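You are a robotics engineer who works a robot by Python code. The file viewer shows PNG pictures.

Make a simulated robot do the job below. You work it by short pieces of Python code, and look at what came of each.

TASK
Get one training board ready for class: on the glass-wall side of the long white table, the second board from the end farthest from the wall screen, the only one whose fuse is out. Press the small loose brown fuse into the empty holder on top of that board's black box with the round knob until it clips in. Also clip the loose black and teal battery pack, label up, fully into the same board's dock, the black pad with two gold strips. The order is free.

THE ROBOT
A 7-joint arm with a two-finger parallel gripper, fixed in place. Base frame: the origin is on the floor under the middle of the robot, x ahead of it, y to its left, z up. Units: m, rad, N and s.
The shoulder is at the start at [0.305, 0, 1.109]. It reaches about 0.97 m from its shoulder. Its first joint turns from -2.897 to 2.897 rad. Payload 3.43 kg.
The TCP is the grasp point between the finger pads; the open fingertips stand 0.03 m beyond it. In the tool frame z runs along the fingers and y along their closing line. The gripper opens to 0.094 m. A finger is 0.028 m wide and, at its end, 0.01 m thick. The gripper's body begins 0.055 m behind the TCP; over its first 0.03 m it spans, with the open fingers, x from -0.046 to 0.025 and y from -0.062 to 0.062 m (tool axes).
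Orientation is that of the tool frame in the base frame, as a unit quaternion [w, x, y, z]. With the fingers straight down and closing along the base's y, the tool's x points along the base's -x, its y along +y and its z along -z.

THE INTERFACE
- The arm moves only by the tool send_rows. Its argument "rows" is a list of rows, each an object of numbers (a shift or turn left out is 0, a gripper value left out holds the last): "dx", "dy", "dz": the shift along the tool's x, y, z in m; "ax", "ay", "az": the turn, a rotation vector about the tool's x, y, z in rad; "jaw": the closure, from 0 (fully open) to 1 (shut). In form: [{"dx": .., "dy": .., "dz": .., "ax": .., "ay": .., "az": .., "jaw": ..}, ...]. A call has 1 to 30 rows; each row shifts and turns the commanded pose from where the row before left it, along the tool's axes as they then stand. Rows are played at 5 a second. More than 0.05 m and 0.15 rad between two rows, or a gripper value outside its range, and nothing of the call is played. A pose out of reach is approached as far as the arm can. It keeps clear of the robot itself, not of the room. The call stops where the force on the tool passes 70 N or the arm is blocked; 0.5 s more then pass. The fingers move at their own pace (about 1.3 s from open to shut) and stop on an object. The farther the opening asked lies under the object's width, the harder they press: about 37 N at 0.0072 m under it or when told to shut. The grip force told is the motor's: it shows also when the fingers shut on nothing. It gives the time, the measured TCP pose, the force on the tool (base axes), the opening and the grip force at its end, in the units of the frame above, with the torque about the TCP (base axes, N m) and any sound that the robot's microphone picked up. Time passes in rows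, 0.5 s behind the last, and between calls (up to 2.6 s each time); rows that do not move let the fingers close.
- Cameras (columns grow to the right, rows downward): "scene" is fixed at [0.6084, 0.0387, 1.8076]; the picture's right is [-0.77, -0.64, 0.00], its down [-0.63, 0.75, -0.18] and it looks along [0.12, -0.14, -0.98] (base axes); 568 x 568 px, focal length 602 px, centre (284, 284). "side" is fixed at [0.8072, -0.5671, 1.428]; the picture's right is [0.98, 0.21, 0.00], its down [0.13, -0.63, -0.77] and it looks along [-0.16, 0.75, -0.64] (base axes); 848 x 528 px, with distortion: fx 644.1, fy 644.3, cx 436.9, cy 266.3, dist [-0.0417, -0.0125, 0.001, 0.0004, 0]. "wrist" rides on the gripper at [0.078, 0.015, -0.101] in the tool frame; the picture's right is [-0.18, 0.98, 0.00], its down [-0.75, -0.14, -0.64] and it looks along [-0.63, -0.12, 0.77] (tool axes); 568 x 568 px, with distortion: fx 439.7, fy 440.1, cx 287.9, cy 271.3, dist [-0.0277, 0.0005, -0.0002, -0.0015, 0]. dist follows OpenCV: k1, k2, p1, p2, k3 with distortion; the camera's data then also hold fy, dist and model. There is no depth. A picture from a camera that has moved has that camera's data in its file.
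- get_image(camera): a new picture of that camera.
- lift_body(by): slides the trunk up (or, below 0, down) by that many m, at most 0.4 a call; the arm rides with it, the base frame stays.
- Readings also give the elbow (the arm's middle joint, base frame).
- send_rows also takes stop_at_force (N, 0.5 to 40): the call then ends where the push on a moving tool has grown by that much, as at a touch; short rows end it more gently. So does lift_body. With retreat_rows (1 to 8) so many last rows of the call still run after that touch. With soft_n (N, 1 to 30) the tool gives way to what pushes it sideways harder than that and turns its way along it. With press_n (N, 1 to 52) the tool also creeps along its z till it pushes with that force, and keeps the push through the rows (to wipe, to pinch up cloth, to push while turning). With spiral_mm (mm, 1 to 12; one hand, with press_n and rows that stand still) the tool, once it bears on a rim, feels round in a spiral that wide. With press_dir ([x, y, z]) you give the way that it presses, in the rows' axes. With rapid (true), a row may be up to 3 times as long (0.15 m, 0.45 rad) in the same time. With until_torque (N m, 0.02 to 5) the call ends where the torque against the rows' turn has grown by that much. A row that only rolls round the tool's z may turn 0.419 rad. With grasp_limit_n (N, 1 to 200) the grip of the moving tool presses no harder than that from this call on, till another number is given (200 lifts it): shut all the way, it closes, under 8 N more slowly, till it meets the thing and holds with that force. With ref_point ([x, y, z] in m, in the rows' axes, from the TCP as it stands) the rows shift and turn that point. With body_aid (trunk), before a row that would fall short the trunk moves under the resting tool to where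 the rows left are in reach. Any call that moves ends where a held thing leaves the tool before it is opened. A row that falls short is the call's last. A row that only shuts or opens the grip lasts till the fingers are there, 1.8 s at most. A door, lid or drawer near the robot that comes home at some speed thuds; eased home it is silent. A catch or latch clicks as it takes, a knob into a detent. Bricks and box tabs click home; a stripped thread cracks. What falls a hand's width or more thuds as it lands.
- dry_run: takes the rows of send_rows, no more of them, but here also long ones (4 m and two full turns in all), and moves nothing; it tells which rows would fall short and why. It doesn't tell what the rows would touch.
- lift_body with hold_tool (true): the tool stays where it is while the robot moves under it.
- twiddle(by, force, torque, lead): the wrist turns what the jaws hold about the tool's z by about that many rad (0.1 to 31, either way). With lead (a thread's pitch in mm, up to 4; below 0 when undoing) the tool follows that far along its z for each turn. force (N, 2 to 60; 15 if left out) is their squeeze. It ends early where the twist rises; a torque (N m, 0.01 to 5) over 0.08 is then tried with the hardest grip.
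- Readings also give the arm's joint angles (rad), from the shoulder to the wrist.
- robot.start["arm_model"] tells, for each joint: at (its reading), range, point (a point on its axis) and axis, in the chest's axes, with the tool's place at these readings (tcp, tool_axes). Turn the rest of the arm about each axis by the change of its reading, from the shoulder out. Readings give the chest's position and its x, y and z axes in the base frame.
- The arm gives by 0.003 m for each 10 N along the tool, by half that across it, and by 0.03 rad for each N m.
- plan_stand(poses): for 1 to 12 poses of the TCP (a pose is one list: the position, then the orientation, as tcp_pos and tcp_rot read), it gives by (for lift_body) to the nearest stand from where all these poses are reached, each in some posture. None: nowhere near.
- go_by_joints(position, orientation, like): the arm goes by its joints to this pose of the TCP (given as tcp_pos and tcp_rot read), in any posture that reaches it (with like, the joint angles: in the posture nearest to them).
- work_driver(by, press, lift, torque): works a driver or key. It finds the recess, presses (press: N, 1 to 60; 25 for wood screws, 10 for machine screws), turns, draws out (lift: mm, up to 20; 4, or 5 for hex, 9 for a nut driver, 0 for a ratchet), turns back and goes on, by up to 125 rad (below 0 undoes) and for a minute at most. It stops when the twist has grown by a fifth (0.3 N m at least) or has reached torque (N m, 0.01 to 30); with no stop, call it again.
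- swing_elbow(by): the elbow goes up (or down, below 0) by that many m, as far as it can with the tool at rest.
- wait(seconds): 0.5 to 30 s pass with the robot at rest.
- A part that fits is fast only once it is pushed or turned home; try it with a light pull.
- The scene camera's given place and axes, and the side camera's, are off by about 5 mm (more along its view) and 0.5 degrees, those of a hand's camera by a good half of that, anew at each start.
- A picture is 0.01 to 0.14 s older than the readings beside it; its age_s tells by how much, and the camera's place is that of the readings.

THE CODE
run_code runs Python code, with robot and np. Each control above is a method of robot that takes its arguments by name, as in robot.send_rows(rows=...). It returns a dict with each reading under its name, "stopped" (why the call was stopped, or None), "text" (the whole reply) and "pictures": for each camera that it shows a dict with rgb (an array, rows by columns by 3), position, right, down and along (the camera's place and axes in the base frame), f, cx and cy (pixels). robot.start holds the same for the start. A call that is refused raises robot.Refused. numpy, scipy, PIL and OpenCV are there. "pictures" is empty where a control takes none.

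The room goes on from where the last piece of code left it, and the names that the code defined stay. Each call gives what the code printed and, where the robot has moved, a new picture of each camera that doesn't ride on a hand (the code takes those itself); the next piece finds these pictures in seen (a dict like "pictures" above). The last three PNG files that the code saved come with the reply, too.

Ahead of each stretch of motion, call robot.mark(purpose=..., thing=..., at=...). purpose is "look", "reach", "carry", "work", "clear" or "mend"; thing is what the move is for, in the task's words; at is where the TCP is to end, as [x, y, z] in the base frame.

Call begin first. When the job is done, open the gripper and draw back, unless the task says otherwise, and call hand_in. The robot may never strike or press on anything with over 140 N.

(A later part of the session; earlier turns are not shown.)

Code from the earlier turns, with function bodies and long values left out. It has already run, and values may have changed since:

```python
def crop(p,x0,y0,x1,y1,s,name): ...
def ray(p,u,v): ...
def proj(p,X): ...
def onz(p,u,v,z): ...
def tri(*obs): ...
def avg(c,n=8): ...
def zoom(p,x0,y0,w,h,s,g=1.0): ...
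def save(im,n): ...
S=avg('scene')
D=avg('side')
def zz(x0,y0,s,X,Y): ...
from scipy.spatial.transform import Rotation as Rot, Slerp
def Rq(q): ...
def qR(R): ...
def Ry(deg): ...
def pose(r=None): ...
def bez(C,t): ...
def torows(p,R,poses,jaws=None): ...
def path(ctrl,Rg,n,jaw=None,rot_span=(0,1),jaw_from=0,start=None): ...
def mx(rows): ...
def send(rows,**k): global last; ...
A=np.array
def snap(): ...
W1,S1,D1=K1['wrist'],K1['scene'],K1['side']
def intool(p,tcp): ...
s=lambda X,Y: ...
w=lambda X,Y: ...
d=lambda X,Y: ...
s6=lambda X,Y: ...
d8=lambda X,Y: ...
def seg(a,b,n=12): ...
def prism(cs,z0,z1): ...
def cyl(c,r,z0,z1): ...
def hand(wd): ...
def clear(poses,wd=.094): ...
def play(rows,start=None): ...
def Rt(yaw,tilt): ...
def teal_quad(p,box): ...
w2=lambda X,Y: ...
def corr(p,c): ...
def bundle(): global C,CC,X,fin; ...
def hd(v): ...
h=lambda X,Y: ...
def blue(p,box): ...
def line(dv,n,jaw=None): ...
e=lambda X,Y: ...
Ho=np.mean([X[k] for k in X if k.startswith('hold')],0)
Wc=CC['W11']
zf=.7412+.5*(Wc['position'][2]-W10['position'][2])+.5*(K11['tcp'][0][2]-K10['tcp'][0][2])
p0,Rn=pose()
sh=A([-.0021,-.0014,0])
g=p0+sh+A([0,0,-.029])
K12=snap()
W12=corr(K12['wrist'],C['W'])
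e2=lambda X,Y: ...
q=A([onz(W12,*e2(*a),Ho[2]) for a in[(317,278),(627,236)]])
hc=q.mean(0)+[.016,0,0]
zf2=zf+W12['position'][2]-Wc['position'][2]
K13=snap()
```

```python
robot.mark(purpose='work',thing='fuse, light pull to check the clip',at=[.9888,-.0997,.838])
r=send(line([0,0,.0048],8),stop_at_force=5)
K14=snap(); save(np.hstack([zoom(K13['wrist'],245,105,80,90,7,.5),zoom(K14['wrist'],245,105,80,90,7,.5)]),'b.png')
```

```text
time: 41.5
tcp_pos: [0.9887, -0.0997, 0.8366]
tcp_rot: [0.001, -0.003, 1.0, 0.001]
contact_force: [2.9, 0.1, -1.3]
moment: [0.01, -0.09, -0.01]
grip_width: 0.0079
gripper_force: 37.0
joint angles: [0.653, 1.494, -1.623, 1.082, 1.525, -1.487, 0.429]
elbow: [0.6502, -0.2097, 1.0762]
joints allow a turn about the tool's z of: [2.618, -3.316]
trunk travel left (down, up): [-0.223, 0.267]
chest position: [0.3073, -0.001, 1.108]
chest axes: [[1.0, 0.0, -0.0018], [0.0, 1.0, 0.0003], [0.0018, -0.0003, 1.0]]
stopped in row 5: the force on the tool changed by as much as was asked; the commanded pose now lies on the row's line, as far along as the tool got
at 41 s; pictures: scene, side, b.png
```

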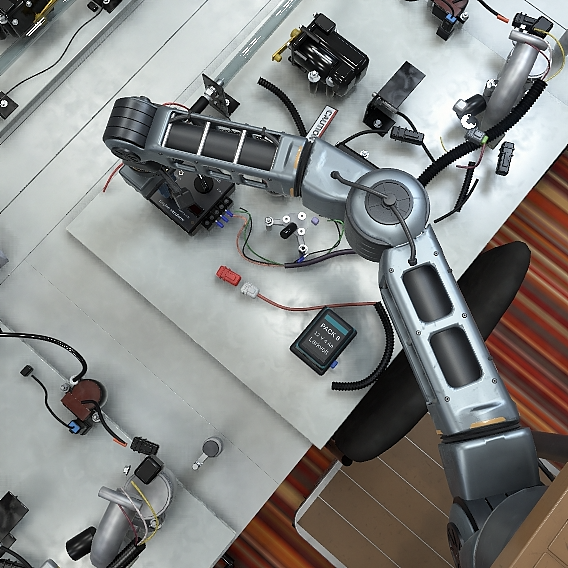

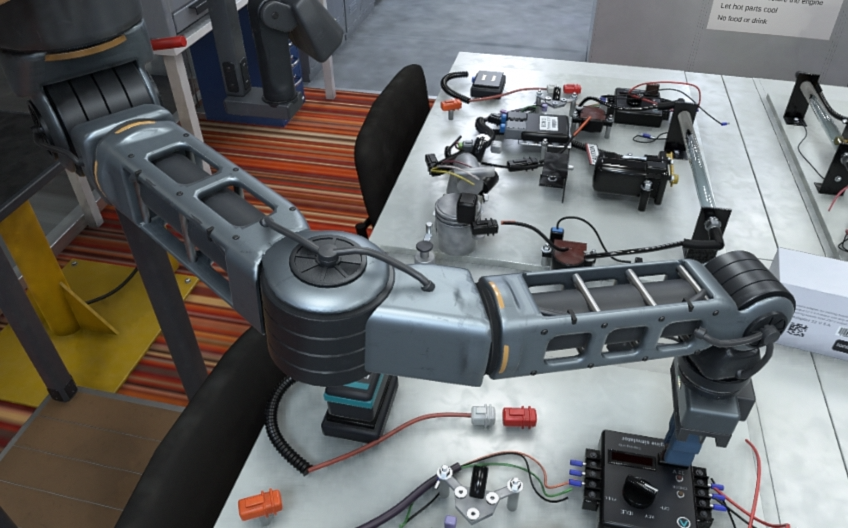

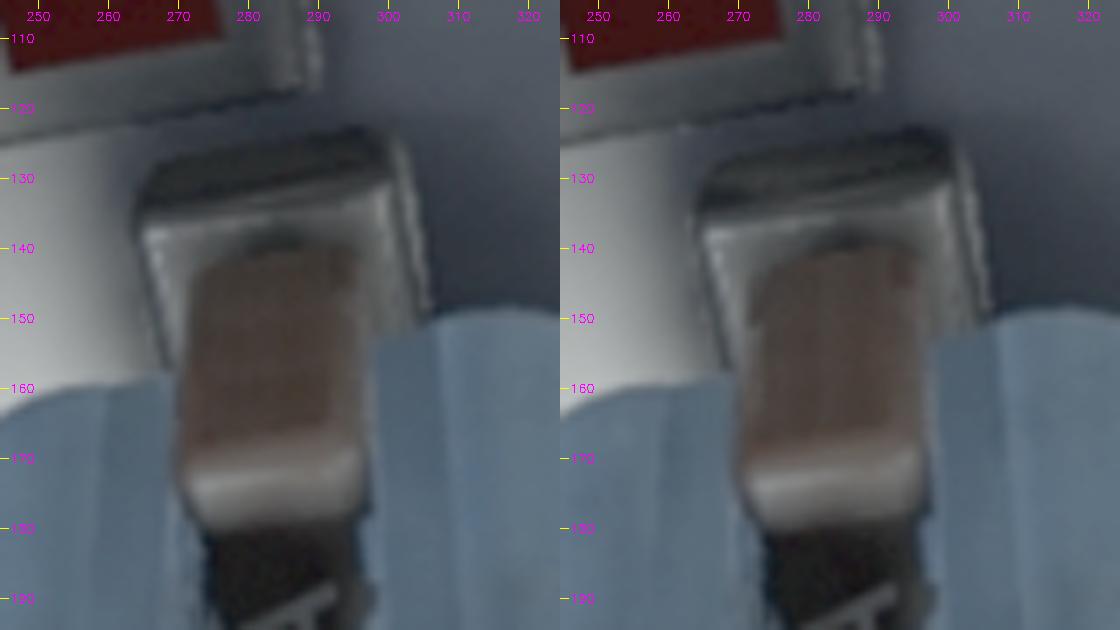

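```python
p0,Rn=pose(); g=p0+A([-.04,.03,.14])
robot.mark(purpose='clear',thing='small brown fuse',at=g.tolist())
send([{'jaw':.7}]+path([p0+A([0,0,.09]),g],Rn,10,jaw=0.0,jaw_from=.45))
K15=snap(); save(zoom(K15['wrist'],0,0,568,400,2,.6),'a.png')
save(np.hstack([zoom(D,590,415,125,113,5,.6),zoom(K15['side'],590,415,125,113,5,.6)]),'b.png')
df=lambda a,b:np.clip(np.abs(a['rgb'].astype(int)-b['rgb'])*2,0,255).astype(np.uint8)
save(np.hstack([df(S,K15['scene']),df(S1,K15['scene'])]),'c.png')
```

```text
time: 44.7
tcp_pos: [0.9498, -0.0683, 0.9766]
tcp_rot: [0.0, -0.003, 1.0, -0.003]
contact_force: [-0.5, 0.7, 0.6]
moment: [-0.01, 0.0, -0.02]
grip_width: 0.0942
gripper_force: 0.0
joint angles: [0.721, 1.662, -1.496, 1.312, 1.634, -1.667, 0.595]
elbow: [0.63, -0.234, 1.1493]
joints allow a turn about the tool's z of: [2.443, -3.491]
trunk travel left (down, up): [-0.223, 0.267]
chest position: [0.3071, -0.001, 1.1074]
chest axes: [[1.0, 0.0, -0.0017], [0.0, 1.0, 0.0002], [0.0017, -0.0002, 1.0]]
at 45 s; pictures: scene, side, a.png, b.png, c.png
```

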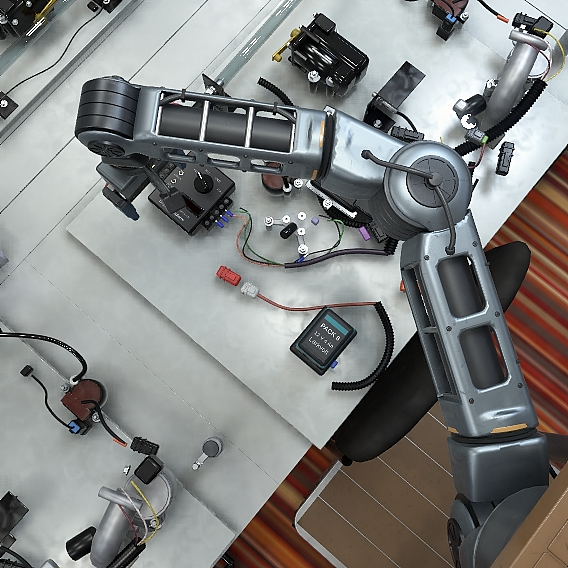

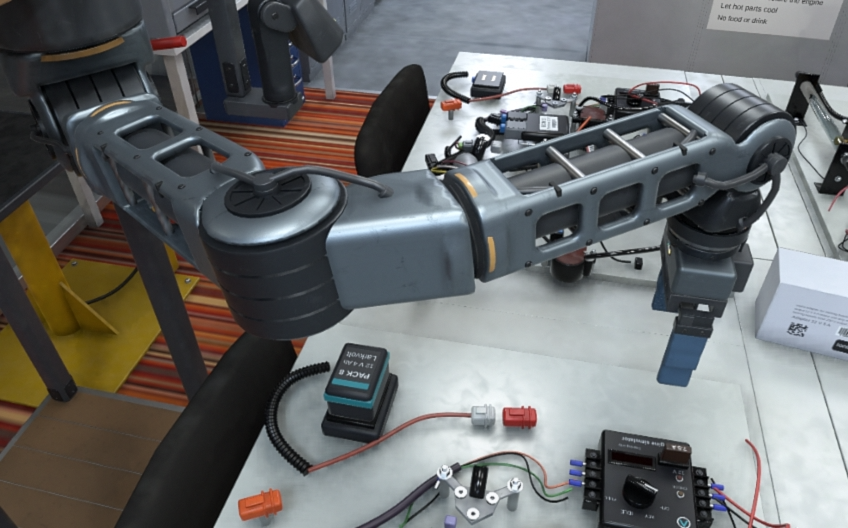

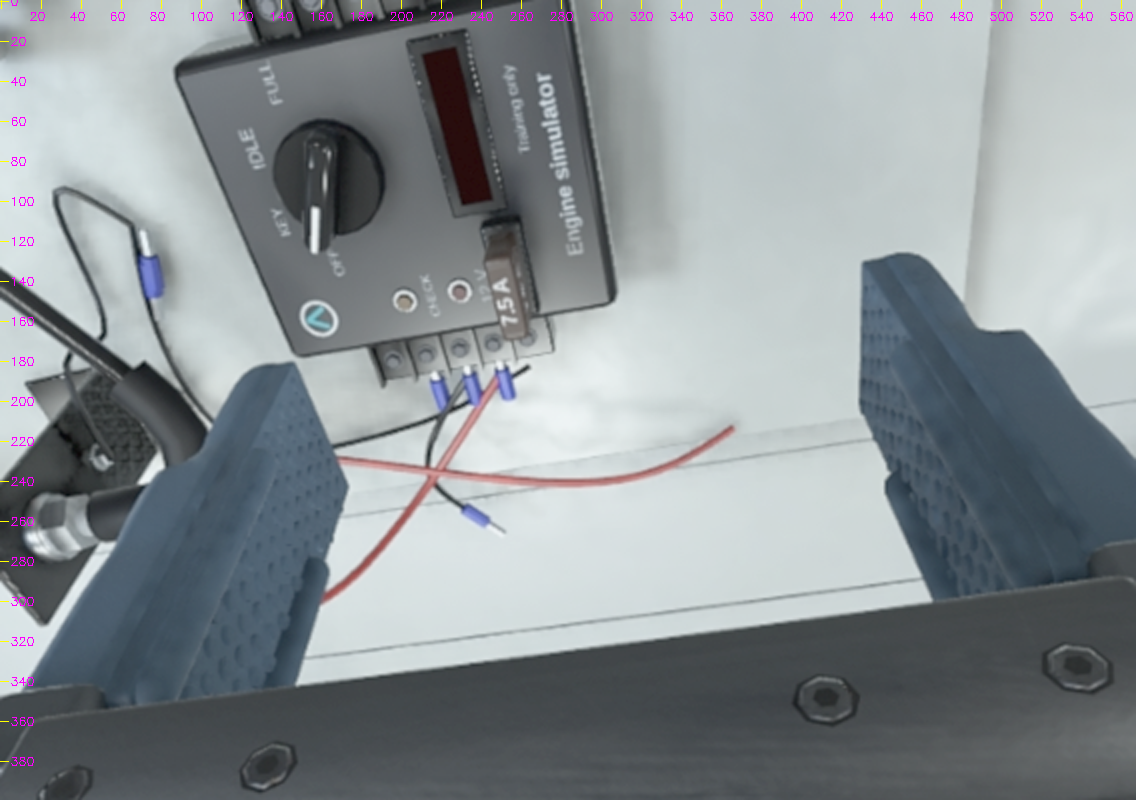

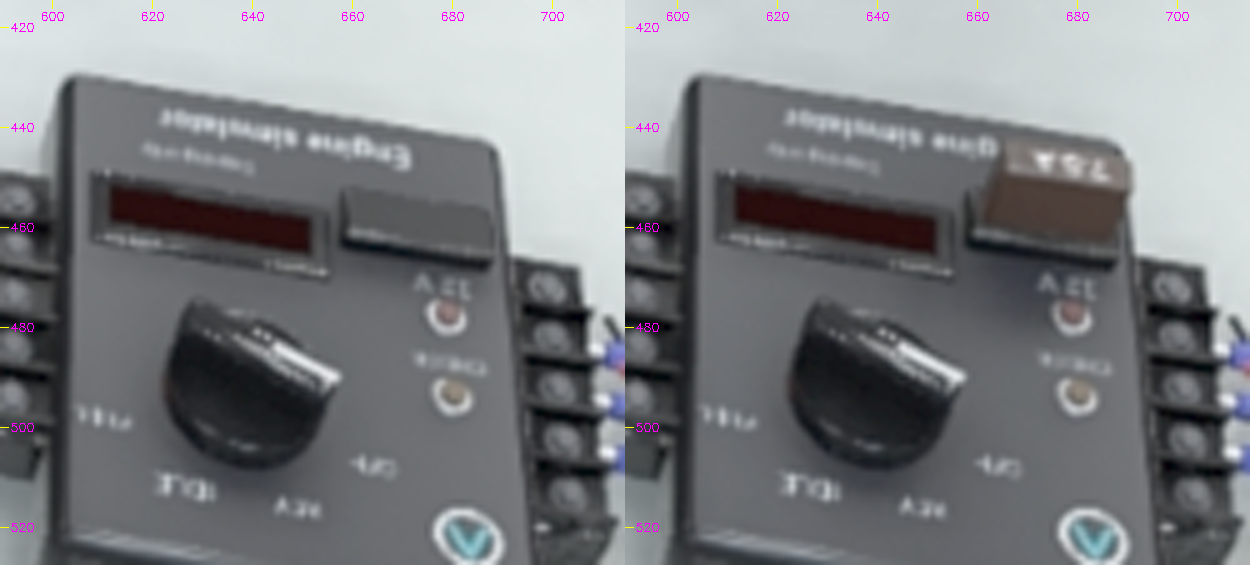

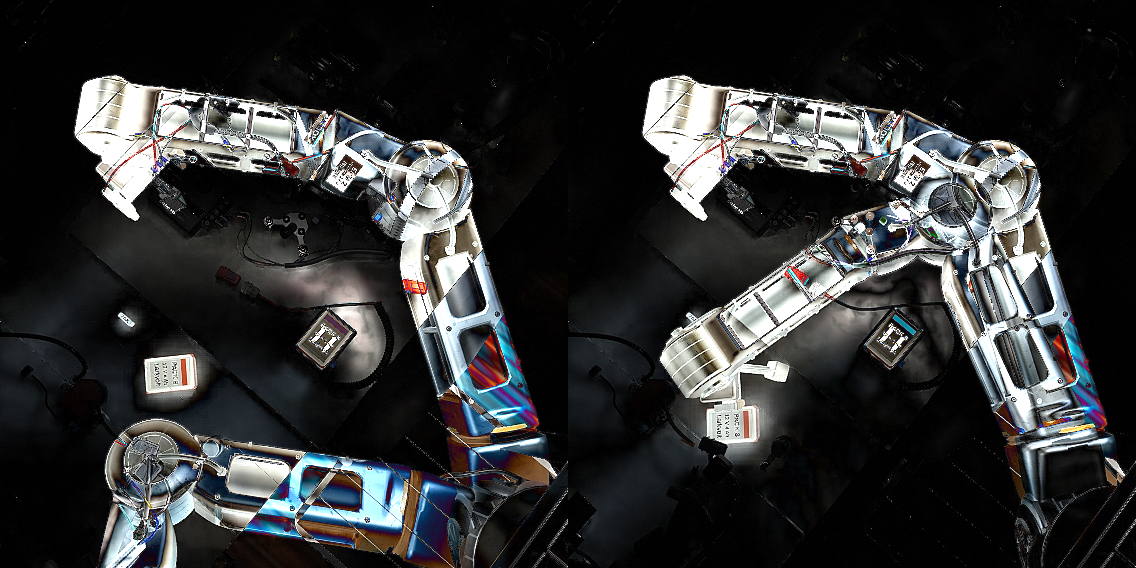

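Request:
hand_in()

```text
Handed in.
```

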